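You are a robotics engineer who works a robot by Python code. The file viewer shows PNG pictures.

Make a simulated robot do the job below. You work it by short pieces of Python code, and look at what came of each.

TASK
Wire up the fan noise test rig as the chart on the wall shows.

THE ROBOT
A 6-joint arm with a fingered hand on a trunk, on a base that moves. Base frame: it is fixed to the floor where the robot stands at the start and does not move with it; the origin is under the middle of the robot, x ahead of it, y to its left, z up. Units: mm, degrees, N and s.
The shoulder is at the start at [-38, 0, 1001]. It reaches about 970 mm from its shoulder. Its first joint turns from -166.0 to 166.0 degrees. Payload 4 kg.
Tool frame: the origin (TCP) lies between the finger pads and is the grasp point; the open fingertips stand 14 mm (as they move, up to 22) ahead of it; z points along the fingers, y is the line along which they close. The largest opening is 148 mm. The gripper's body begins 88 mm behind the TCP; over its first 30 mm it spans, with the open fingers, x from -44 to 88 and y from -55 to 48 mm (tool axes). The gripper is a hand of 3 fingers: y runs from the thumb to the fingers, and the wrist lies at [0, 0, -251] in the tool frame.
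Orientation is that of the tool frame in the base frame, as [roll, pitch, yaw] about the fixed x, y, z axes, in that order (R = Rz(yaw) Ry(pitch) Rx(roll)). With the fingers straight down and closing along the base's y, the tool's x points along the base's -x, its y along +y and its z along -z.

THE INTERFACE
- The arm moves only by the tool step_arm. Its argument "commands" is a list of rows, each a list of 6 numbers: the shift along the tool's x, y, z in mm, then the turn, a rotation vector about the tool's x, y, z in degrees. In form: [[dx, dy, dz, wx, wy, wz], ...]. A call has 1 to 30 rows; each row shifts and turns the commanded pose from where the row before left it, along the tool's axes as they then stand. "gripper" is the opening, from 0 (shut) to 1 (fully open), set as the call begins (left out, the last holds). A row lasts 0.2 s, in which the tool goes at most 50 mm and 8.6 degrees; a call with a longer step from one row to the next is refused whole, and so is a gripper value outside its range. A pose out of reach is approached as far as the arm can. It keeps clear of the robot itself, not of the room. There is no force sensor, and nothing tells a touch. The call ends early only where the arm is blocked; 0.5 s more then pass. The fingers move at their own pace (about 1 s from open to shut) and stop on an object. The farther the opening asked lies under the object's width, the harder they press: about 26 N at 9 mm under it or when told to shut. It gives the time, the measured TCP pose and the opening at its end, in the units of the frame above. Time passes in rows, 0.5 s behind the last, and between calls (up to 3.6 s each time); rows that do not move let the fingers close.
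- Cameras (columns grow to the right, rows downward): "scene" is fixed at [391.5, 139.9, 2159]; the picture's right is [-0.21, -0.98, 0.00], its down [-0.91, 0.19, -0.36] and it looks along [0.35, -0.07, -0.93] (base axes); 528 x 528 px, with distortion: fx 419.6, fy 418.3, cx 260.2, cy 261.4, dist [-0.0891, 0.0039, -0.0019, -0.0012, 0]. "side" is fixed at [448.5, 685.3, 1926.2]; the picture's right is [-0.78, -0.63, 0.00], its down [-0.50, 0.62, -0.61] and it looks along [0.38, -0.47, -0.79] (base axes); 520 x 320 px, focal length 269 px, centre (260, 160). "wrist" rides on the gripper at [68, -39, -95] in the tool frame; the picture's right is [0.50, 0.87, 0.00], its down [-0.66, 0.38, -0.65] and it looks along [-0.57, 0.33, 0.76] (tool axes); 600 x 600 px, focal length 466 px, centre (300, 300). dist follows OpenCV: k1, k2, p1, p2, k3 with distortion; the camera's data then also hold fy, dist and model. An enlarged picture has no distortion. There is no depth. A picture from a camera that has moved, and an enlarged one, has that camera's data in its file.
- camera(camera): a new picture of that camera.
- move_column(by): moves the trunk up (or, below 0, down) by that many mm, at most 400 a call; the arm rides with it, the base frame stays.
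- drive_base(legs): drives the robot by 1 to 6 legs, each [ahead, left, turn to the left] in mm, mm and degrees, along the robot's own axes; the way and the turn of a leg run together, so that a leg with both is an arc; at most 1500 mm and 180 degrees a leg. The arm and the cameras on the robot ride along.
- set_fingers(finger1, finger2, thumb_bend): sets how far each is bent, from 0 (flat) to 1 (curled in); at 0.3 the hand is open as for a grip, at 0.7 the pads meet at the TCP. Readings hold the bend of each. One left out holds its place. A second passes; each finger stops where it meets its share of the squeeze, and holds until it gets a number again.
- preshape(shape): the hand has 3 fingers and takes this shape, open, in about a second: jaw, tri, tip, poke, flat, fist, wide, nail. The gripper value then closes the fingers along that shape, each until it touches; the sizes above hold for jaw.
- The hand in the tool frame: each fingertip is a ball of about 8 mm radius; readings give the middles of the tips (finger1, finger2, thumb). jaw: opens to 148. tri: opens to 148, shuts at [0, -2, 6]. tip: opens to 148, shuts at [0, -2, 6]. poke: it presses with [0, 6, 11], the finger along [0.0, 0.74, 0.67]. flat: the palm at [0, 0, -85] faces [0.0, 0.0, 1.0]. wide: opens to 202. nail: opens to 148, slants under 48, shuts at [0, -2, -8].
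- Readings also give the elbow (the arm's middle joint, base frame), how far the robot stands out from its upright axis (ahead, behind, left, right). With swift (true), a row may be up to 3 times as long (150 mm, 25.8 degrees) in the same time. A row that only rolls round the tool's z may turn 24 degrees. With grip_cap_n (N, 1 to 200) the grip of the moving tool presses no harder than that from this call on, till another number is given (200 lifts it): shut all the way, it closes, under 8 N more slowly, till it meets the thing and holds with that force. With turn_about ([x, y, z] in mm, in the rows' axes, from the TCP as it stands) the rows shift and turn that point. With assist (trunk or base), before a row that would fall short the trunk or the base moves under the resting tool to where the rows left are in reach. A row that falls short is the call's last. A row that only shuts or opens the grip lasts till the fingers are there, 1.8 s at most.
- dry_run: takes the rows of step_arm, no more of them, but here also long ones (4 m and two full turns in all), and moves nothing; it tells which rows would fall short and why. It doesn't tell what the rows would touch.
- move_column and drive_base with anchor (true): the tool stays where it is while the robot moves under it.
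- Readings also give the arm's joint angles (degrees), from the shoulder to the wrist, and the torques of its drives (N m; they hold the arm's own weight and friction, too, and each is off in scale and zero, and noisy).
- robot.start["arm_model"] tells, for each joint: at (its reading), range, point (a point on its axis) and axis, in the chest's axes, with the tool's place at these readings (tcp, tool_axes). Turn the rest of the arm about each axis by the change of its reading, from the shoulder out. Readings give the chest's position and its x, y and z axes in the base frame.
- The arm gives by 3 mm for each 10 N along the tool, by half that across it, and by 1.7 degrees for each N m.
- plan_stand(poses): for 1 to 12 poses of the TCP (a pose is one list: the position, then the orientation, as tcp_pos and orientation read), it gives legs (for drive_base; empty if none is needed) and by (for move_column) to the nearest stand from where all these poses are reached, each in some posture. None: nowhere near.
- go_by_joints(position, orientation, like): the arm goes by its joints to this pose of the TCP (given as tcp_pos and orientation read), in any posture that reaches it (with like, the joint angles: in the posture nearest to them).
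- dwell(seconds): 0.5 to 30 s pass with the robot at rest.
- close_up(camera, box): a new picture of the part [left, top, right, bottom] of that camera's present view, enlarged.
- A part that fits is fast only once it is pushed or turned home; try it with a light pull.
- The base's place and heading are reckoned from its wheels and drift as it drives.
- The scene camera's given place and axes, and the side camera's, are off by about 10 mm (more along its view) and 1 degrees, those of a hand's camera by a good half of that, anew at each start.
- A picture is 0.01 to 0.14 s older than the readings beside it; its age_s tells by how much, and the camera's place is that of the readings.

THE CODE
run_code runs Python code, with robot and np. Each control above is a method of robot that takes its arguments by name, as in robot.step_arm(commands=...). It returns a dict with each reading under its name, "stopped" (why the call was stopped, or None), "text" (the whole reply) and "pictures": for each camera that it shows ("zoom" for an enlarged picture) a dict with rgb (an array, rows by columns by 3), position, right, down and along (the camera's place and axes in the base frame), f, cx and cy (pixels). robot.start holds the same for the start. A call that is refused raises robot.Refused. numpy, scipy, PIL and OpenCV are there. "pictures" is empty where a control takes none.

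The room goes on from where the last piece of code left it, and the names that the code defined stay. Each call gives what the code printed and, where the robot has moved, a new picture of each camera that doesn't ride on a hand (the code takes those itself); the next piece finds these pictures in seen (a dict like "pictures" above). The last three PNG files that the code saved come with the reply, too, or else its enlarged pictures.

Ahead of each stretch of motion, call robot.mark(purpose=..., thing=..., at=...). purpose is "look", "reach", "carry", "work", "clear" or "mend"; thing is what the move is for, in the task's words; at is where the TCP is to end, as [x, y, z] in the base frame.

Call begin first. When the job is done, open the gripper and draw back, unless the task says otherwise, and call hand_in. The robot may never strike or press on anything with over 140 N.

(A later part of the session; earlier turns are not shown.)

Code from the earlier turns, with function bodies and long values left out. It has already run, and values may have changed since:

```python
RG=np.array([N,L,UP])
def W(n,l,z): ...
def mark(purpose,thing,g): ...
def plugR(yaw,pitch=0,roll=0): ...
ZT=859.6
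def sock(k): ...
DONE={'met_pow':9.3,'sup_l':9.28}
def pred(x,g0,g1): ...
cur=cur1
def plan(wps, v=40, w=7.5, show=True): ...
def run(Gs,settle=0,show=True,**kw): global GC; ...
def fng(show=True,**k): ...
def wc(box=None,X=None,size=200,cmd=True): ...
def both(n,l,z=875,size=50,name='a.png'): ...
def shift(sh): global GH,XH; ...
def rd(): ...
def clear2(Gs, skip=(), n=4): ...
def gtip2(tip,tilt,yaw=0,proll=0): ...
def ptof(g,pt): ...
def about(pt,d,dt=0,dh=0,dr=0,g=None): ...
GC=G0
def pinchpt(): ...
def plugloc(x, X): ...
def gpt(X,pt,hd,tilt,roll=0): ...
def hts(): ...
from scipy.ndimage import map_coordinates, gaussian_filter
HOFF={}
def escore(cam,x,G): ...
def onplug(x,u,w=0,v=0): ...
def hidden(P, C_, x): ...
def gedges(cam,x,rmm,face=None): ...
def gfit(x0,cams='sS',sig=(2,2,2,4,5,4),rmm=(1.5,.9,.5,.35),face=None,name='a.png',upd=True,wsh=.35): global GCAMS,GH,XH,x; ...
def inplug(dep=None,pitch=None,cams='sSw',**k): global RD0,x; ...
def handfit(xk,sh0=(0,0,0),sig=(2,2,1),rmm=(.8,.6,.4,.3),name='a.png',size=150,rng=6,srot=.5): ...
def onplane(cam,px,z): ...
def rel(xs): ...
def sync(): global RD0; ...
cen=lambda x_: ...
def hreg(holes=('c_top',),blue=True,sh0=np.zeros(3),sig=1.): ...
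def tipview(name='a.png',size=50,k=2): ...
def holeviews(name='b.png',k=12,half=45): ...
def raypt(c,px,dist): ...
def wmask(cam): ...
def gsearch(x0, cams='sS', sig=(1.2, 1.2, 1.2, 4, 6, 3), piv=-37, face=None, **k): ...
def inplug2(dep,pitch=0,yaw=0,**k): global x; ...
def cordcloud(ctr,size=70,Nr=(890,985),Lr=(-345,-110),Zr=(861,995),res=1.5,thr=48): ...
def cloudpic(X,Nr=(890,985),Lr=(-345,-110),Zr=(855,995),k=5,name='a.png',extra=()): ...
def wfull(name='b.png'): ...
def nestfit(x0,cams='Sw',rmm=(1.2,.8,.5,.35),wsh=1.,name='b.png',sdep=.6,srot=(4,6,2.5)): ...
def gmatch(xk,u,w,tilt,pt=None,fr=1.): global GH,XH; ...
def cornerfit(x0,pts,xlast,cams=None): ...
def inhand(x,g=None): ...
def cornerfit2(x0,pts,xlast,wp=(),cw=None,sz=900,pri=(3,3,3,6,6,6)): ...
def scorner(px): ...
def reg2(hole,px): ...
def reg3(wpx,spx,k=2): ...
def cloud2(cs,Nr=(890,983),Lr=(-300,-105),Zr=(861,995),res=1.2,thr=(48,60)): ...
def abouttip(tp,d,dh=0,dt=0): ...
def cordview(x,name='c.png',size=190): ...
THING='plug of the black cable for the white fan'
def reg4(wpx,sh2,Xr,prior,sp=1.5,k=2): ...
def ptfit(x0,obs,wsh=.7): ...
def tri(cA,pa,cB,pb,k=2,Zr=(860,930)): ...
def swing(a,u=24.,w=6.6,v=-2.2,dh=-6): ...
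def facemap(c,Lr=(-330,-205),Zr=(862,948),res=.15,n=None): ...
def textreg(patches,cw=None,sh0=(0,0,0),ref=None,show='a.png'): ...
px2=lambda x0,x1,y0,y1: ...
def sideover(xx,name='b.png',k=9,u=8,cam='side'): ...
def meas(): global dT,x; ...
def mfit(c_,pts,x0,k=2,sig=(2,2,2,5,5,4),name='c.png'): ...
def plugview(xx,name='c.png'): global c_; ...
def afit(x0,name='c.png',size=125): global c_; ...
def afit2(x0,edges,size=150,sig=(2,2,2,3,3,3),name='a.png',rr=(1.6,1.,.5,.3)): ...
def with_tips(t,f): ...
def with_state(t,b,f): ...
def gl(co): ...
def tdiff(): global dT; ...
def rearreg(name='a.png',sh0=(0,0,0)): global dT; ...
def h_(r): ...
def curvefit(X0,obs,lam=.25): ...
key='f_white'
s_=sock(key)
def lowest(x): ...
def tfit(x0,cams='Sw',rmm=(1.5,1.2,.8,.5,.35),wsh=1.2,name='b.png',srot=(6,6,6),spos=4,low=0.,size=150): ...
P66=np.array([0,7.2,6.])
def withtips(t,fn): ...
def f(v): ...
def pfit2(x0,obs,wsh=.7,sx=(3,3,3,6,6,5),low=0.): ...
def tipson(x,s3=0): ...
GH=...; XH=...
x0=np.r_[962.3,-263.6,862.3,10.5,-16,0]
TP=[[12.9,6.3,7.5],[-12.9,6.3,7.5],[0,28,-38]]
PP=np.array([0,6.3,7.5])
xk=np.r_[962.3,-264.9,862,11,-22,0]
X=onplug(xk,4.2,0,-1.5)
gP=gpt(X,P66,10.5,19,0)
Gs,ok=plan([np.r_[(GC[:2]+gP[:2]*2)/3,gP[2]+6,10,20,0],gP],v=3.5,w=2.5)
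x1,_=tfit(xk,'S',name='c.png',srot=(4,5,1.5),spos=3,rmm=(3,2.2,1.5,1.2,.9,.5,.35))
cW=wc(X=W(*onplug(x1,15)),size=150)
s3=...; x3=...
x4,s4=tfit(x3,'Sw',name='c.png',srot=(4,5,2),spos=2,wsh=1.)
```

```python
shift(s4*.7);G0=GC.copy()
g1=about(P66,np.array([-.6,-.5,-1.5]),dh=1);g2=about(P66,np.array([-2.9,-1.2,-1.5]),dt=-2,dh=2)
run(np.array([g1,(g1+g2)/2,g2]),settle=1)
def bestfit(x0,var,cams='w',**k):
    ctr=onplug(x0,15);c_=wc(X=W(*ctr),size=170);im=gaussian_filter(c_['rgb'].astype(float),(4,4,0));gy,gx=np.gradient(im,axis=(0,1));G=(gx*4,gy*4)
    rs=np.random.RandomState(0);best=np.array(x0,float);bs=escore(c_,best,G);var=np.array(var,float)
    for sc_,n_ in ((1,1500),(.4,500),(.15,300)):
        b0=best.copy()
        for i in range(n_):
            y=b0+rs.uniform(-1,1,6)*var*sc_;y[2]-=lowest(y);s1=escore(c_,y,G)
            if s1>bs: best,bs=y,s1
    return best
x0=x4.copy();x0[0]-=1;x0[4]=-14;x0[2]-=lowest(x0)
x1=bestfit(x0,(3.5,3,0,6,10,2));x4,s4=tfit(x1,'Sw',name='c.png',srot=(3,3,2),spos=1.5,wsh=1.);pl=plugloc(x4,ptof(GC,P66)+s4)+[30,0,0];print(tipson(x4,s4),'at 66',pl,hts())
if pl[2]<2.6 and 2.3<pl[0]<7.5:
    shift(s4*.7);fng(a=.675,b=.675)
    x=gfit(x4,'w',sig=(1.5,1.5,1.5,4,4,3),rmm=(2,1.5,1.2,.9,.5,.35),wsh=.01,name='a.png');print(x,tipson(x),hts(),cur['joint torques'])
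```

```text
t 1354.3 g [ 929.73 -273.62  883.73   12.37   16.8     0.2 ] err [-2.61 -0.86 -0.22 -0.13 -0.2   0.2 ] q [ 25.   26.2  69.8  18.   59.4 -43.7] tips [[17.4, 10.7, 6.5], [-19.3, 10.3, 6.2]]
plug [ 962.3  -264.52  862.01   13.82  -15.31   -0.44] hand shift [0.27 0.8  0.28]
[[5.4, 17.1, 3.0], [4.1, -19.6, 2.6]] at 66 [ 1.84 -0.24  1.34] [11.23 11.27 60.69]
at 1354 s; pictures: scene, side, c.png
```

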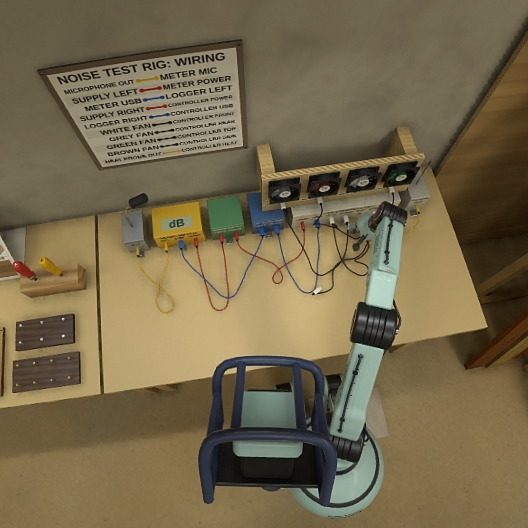

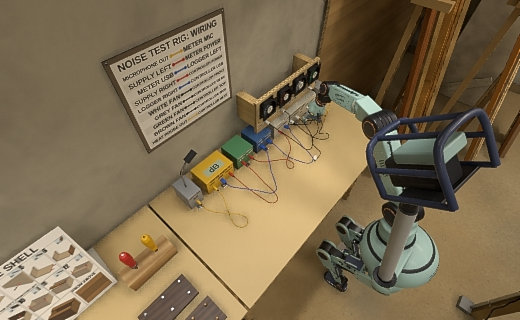

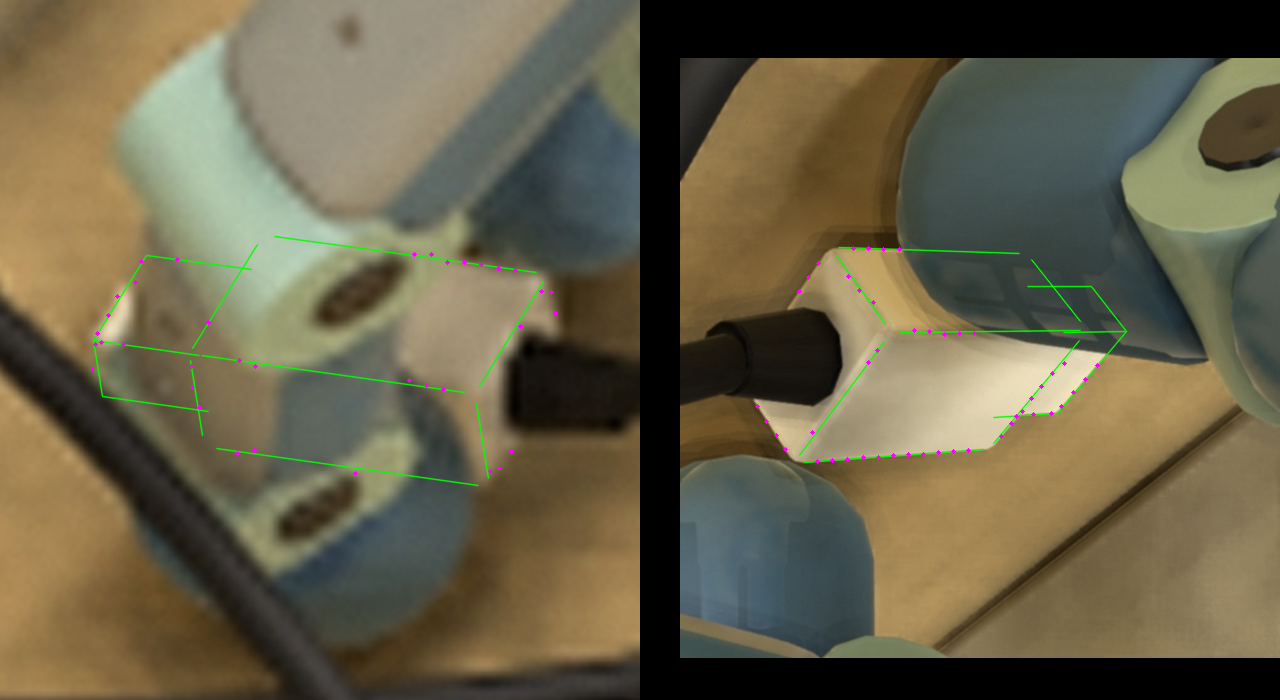

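```python
shift(s4*.7);run([GC+[.4,.1,0,0,0,0]]);fng(a=.675,b=.675)
x=gfit(x4,'w',sig=(1.5,1.5,1.5,4,4,3),rmm=(2,1.5,1.2,.9,.5,.35),wsh=.01,name='c.png');print(x,tipson(x),hts(),cur['joint torques']);f_=np.array(cur['fingertips'])
if f_[0,0]-f_[1,0]>24.5:
    pp=pinchpt();mark('carry',THING,gpt(s_+[-30,0,5],pp,0,45))
    run(np.array([about(pp,np.array(d_,float),dt=t_,dh=h_) for d_,t_,h_ in (([0,-.3,1.5],0,0),([-.5,-1.5,5],1,-.5),([-1.5,-4,12],3,-2),([-3,-6,21],6,-4),([-4,-7,29],9,-6))]),settle=2);print(cur['bend'],cur['fingertips'])
    x=gfit(pred(XH,GH,GC),'w',sig=(1.5,1.5,1.5,4,6,4),rmm=(2.5,2,1.5,1.2,.9,.5,.35),wsh=.01,name='a.png');print(x,tipson(x));both(*onplug(x,5),30,'b.png')
```

```text
t 1354.5 g [ 929.72 -273.53  883.73   12.27   16.8     0.2 ] err [-3.2  -1.42 -0.41 -0.23 -0.2   0.2 ] q [ 25.   26.2  69.8  18.   59.4 -43.7] tips [[17.4, 10.7, 6.5], [-19.3, 10.3, 6.2]]
t 1355.7 bend [0.67, 0.67, 1.0] [[13.5, 6.5, 6.0], [-13.2, 5.8, 7.5], [-0.2, 29.0, -39.7]] w 36.8
plug rel [ -57.62  -14.94 -128.36] ypr [  5.51 -15.5   15.2 ] sd [1.06 0.39 0.8  0.8  0.5  0.73] n [18] wrist off [-0. -0.  0.]
[ 961.64 -267.72  862.6     5.51  -15.5    15.2 ] [[1.4, 11.8, -3.0], [4.7, -14.0, 3.2]] [10.58  8.85 60.79] [3.54, -21.02, 0.71, -7.2, 0.17, -0.18, 0.09]
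t 1357.5 g [ 923.8  -282.21  911.78    6.47   26.      0.  ] err [-2.84 -3.16 -0.71 -0.03 -0.    0.  ] q [ 27.5  19.6  79.5  26.2  49.4 -46.1] tips [[13.5, 6.5, 6.0], [-13.2, 5.8, 7.5]]
[0.67, 0.66, 1.0] [[13.5, 6.5, 6.0], [-13.2, 5.8, 7.5], [-0.2, 29.0, -39.7]]
plug rel [-60.87 -22.54 -95.73] ypr [ 4.6  -8.85 15.72] sd [1.12 0.61 0.69 0.79 0.44 0.68] n [17] wrist off [-0.  0.  0.]
[ 958.38 -275.32  895.23    4.6    -8.85   15.72] [[2.5, 12.0, -3.4], [3.7, -14.1, 2.4]]
at 1358 s; pictures: scene, side, c.png, a.png, b.png
```

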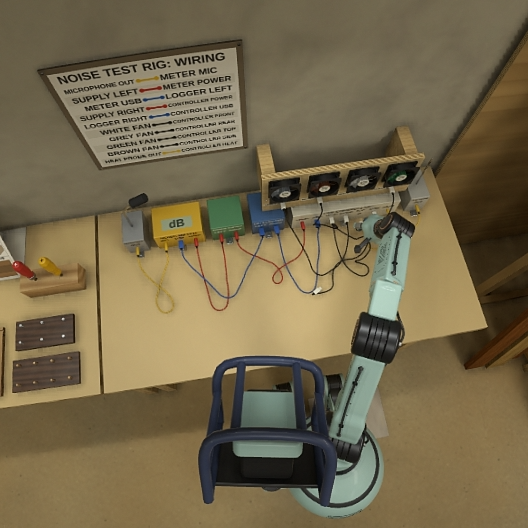

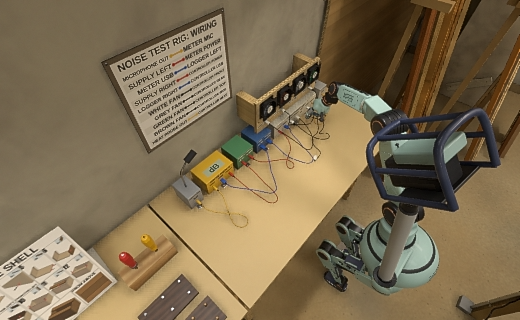

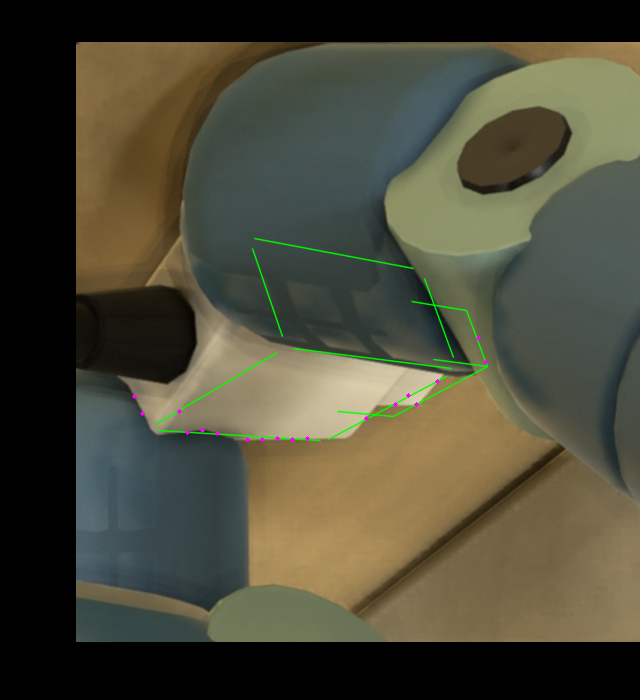

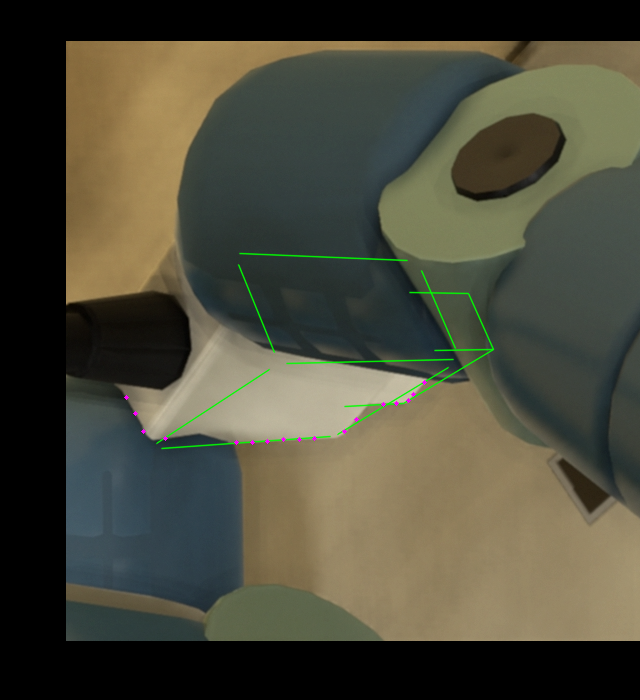

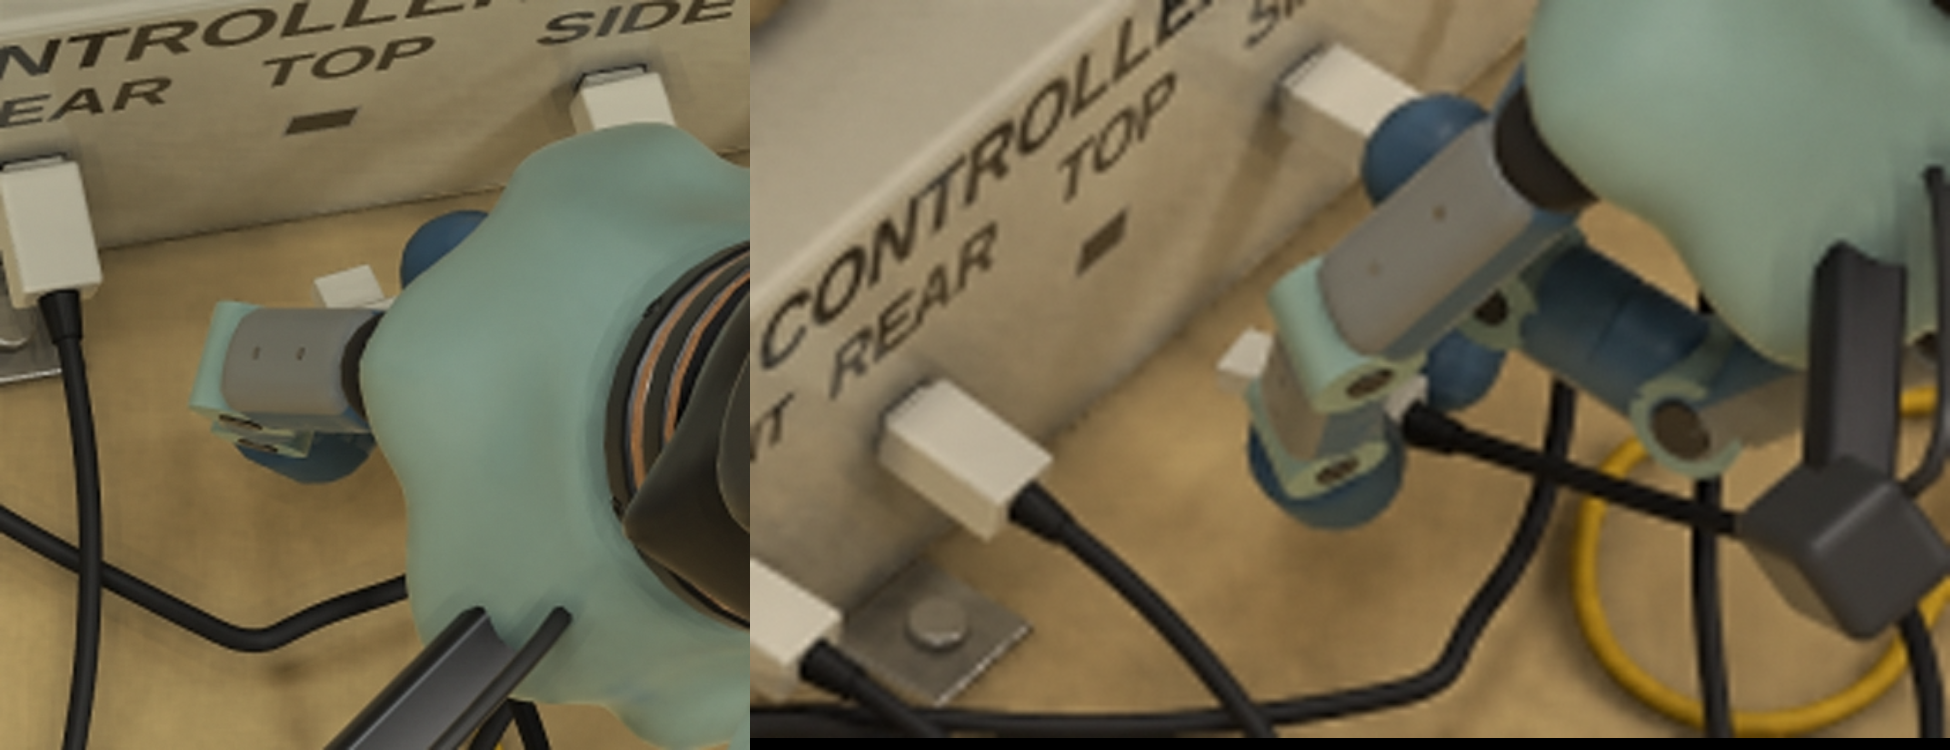

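```python
x0=np.r_[onplug(x,0)+RG@plugR(7.5,-8,0)@[30,0,0],7.5,-8,0]
x=gfit(x0,'w',sig=(1,1,1,3,4,1.),rmm=(1.5,1.2,.9,.5,.35),wsh=.01,name='b.png');print(x,tipson(x));RD0=rd()
wp=[gtip2(np.array([957,-272,925.]),33,3,0),gtip2(np.array([968,-263,965.]),40,1,0),gtip2(np.array([992,-256,986.]),43,0,0),gtip2(s_+[-9,0,0],43,0,0)]
Gs,ok=plan(wp,v=13,w=3.5);cl=clear2(Gs);print(cl,len(Gs),pred(XH,GH,wp[-1]),wp[-1])
if ok and cl[0][0]>6 and abs(x[5])<5:
    mark('carry',THING,wp[-1]);run(Gs,settle=1)
    x=gfit(pred(XH,GH,GC),'w',sig=(1,1,1,3,4,1.5),rmm=(1.5,1.2,.9,.5,.35),wsh=.01,name='a.png');print(x[:3]-s_,x[3:],tipson(x));wfull('b.png');holeviews(k=10,half=55)
```

```text
plug rel [-62.52 -18.24 -92.76] ypr [13.13 -1.1   2.55] sd [0.76 0.38 0.48 0.81 0.5  0.85] n [24] wrist off [-0.  0.  0.]
[ 956.74 -271.01  898.2    13.13   -1.1     2.55] [[5.6, 11.8, 0.3], [2.6, -14.7, -0.3]]
13 rows 1 0 every row is in reach []
[(13.1, 'fans', 'f1pip'), (17.2, 'fans', 'thtip'), (22.7, 'fans', 'f2pip'), (23.1, 'panel', 'f1tip')] 13 [1010.26 -252.78  990.96    0.     15.72    0.  ] [ 976.31 -253.16  995.66   -7.04   43.     -0.52]
t 1360.4 g [ 974.13 -256.59  996.37   -6.93   42.9    -0.5 ] err [-2.17 -3.43  0.71  0.1  -0.1   0.02] q [ 21.8  12.8  82.7  25.1  31.9 -29.4] tips [[13.5, 6.5, 6.0], [-13.2, 5.8, 7.5]]
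plug rel [-8.62 -1.7  -0.65] ypr [ 0.37 16.96  1.87] sd [0.6  0.42 0.19 0.8  0.41 1.24] n [23] wrist off [ 0. -0. -0.]
[-8.62 -1.7  -0.65] [ 0.37 16.96  1.87] [[5.5, 13.7, 1.1], [2.3, -12.8, 1.5]]
at 1360 s; pictures: scene, side, a.png, b.png
```

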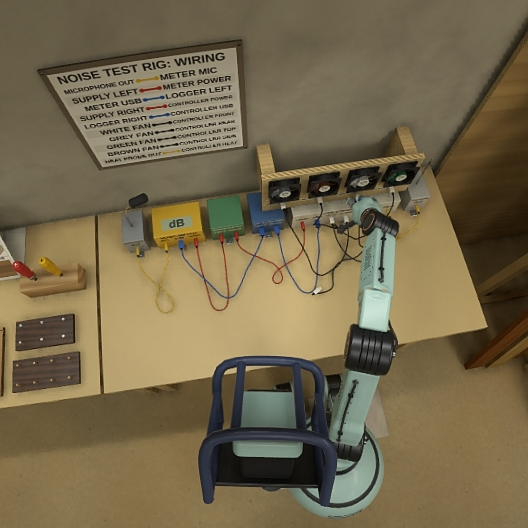

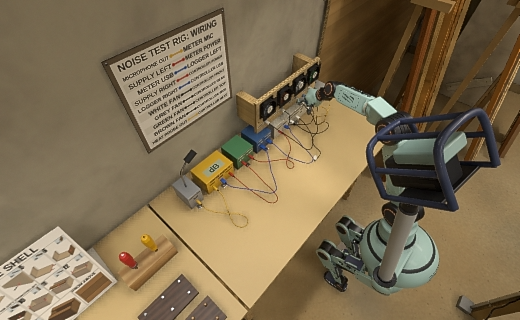

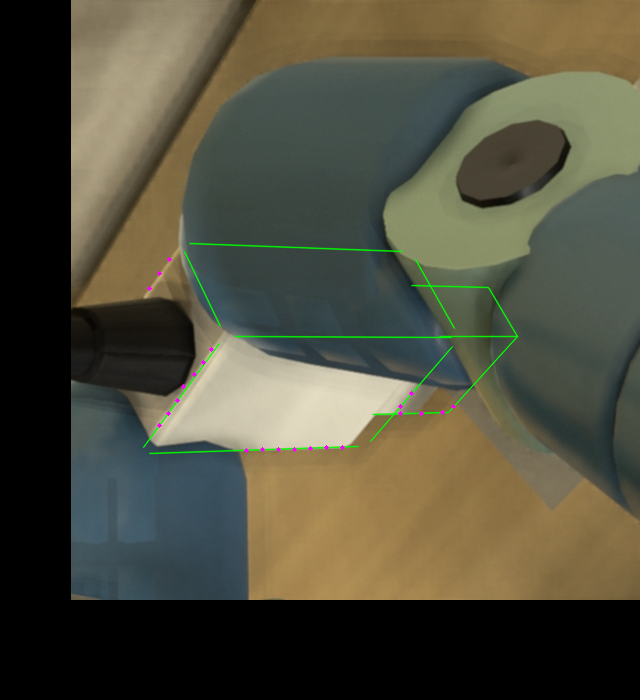

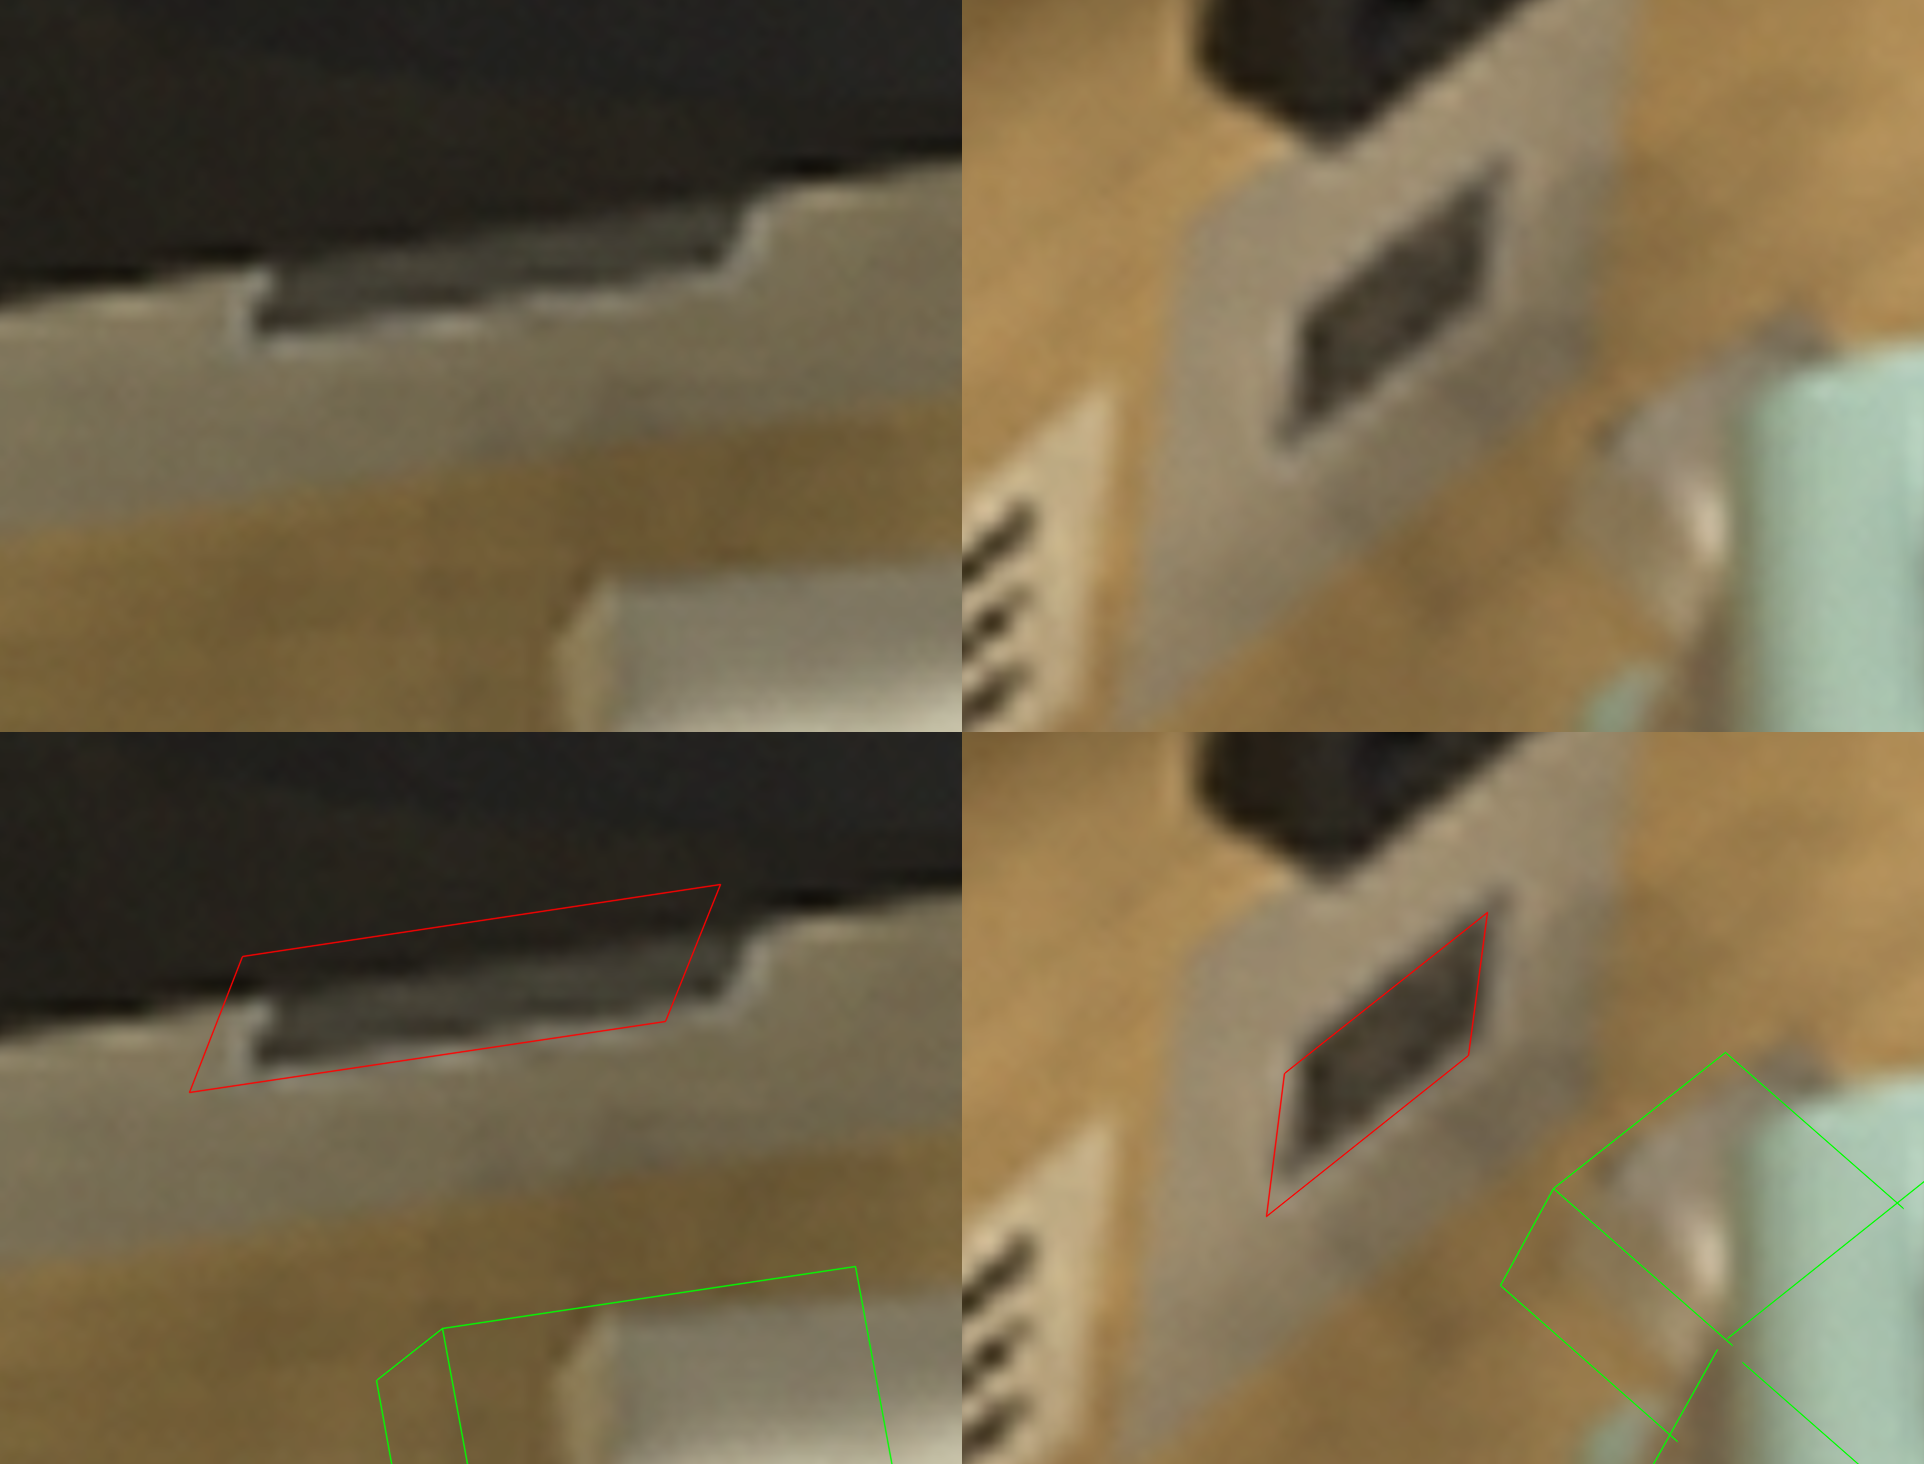

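```python
s_=sock(key)+[0,-1.0,.2];HOFF[key,'scene']=np.array([1.8,-.5]);HOFF[key,'side']=np.array([0,-.35])
x=gfit(np.r_[s_+[-9.3,-4.5,-1],-5.5,10,0],'sS',sig=(1.5,1.5,1.5,3,4,2),rmm=(1.5,1.2,.9,.5,.35),name='a.png');print(tipson(x))
x1=gfit(x,'sSw',sig=(1,1,1,2,3,2),rmm=(1.5,1.2,.9,.5,.35),name='c.png',wsh=1.5,upd=False);holeviews(k=10,half=55)
```

```text
plug rel [-9.22 -4.38 -1.95] ypr [-5.46 10.13 -1.74] sd [0.09 0.08 0.16 0.36 0.71 0.66] n [45, 23] wrist off 
[[4.7, 14.9, 0.3], [4.3, -11.8, -1.8]]
plug rel [-8.96 -4.63 -2.33] ypr [-5.97 12.18 -1.23] sd [0.07 0.07 0.12 0.29 0.28 0.59] n [46, 34, 22] wrist off [ 1.22 -1.25 -0.95]
at 1360 s; pictures: a.png, c.png, b.png
```

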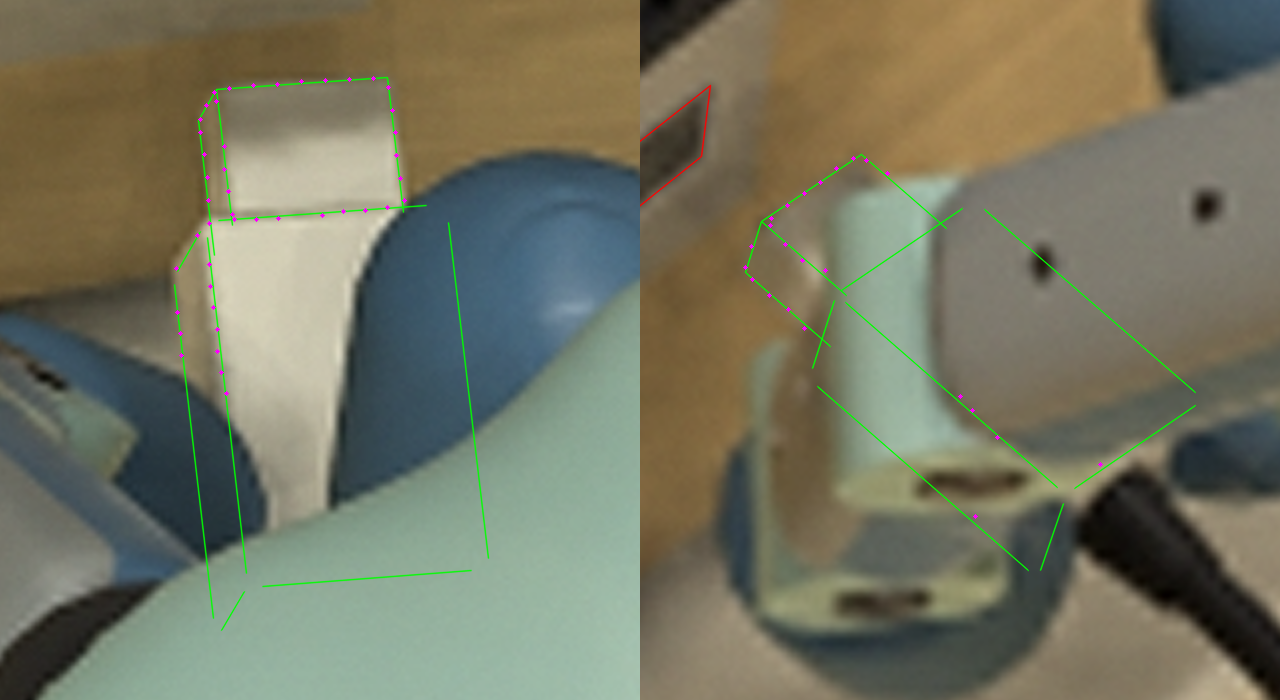

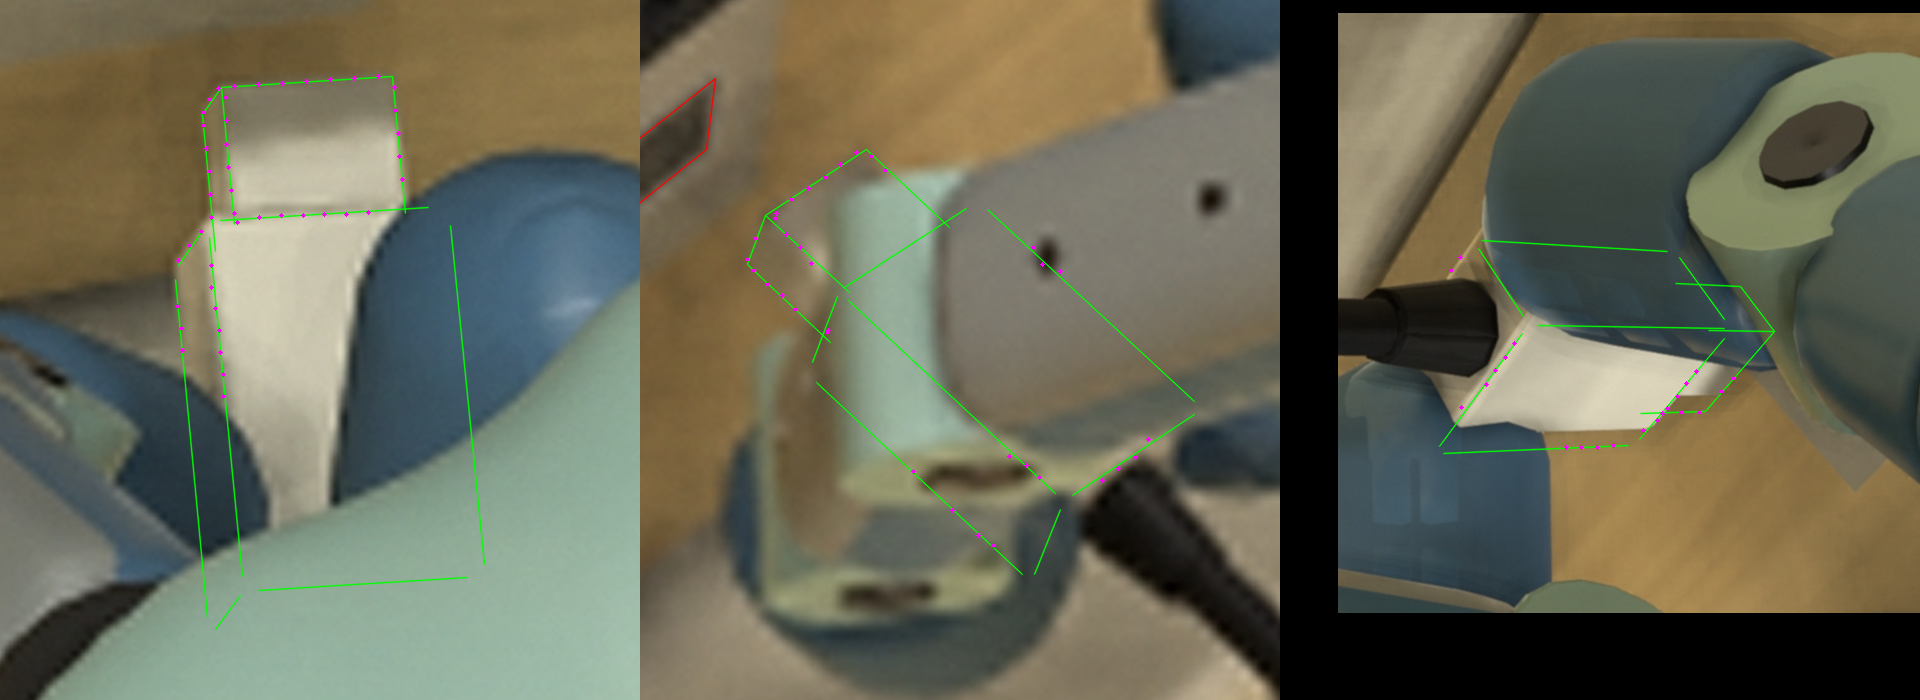

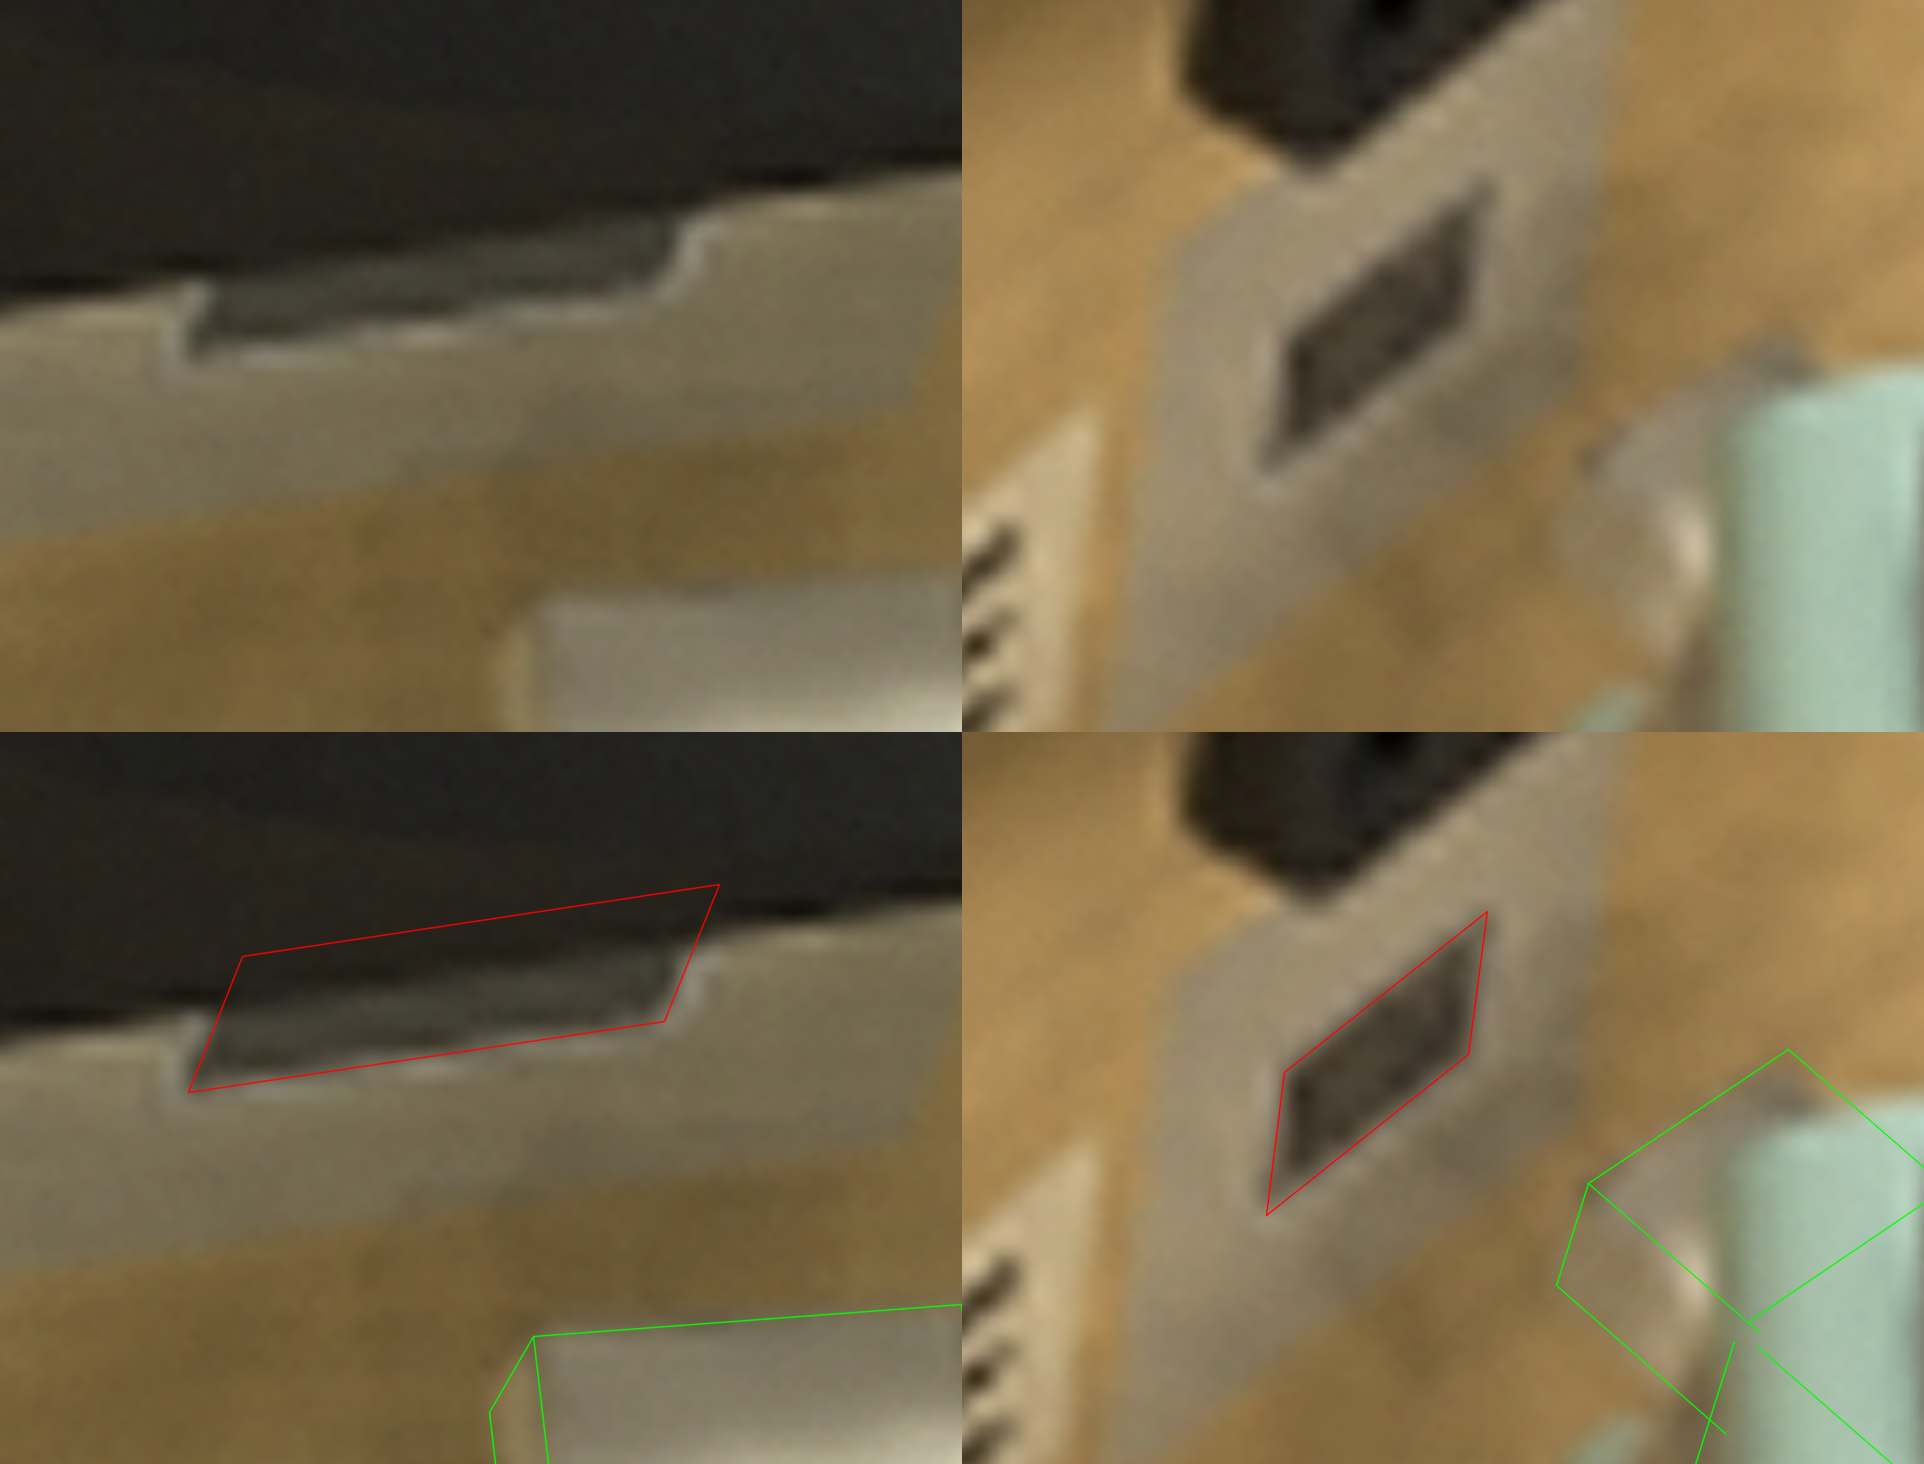

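```python
XH[4]=10.6
for tl in (37,39,41,43): print(tl,pred(XH,GH,gtip2(s_,tl,0,0))[4].round(1),clear2([gtip2(s_+[2.5,0,0],tl,0,0)])[:2])
tl=next((t for t in (38,39,40,41,42,43) if clear2([gtip2(s_+[2.5,0,0],t,0,0)])[0][0]>2.8),43)
g=gtip2(s_+[-1.6,0,0],tl,0,0);print(tl,g);mark('work',THING,g+[10,0,4,0,0,0])
Gs,ok=plan([g],v=3,w=2);run(Gs,settle=1)
x=gfit(pred(XH,GH,GC),'sS',sig=(1,1,1,2,3,2),rmm=(1.5,1,.8,.5,.35),face=s_[0],name='a.png');print(tipson(x),cur['joint torques']);holeviews(k=10,half=55)
```

```text
37 4.6 [(-0.1, 'fans', 'f1pip'), (2.3, 'fans', 'f2pip')]
39 6.6 [(1.7, 'fans', 'f1pip'), (4.2, 'fans', 'f2pip')]
41 8.6 [(3.5, 'fans', 'f1pip'), (5.9, 'fans', 'thtip')]
43 10.6 [(5.3, 'fans', 'f1pip'), (7.7, 'fans', 'thtip')]
41 [ 983.84 -252.39  998.82   -1.3    41.      1.14]
5 rows 1 0 every row is in reach []
t 1361.7 g [ 980.5  -255.25 1000.16   -1.33   41.      1.  ] err [-3.34 -2.86  1.34 -0.03  0.   -0.14] q [ 23.7  15.8  76.7  30.5  39.9 -37. ] tips [[13.5, 6.5, 6.0], [-13.2, 5.8, 7.5]]
plug rel [-1.89  0.14  2.3 ] ypr [ 0.27 13.21 -1.43] sd [0.13 0.11 0.3  0.45 0.81 0.8 ] n [36, 14] wrist off 
[[4.7, 14.9, 0.6], [3.9, -11.7, -2.1]] [3.21, -19.12, 0.27, -7.85, 0.47, -0.64, 0.05]
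at 1362 s; pictures: scene, side, a.png, b.png
```

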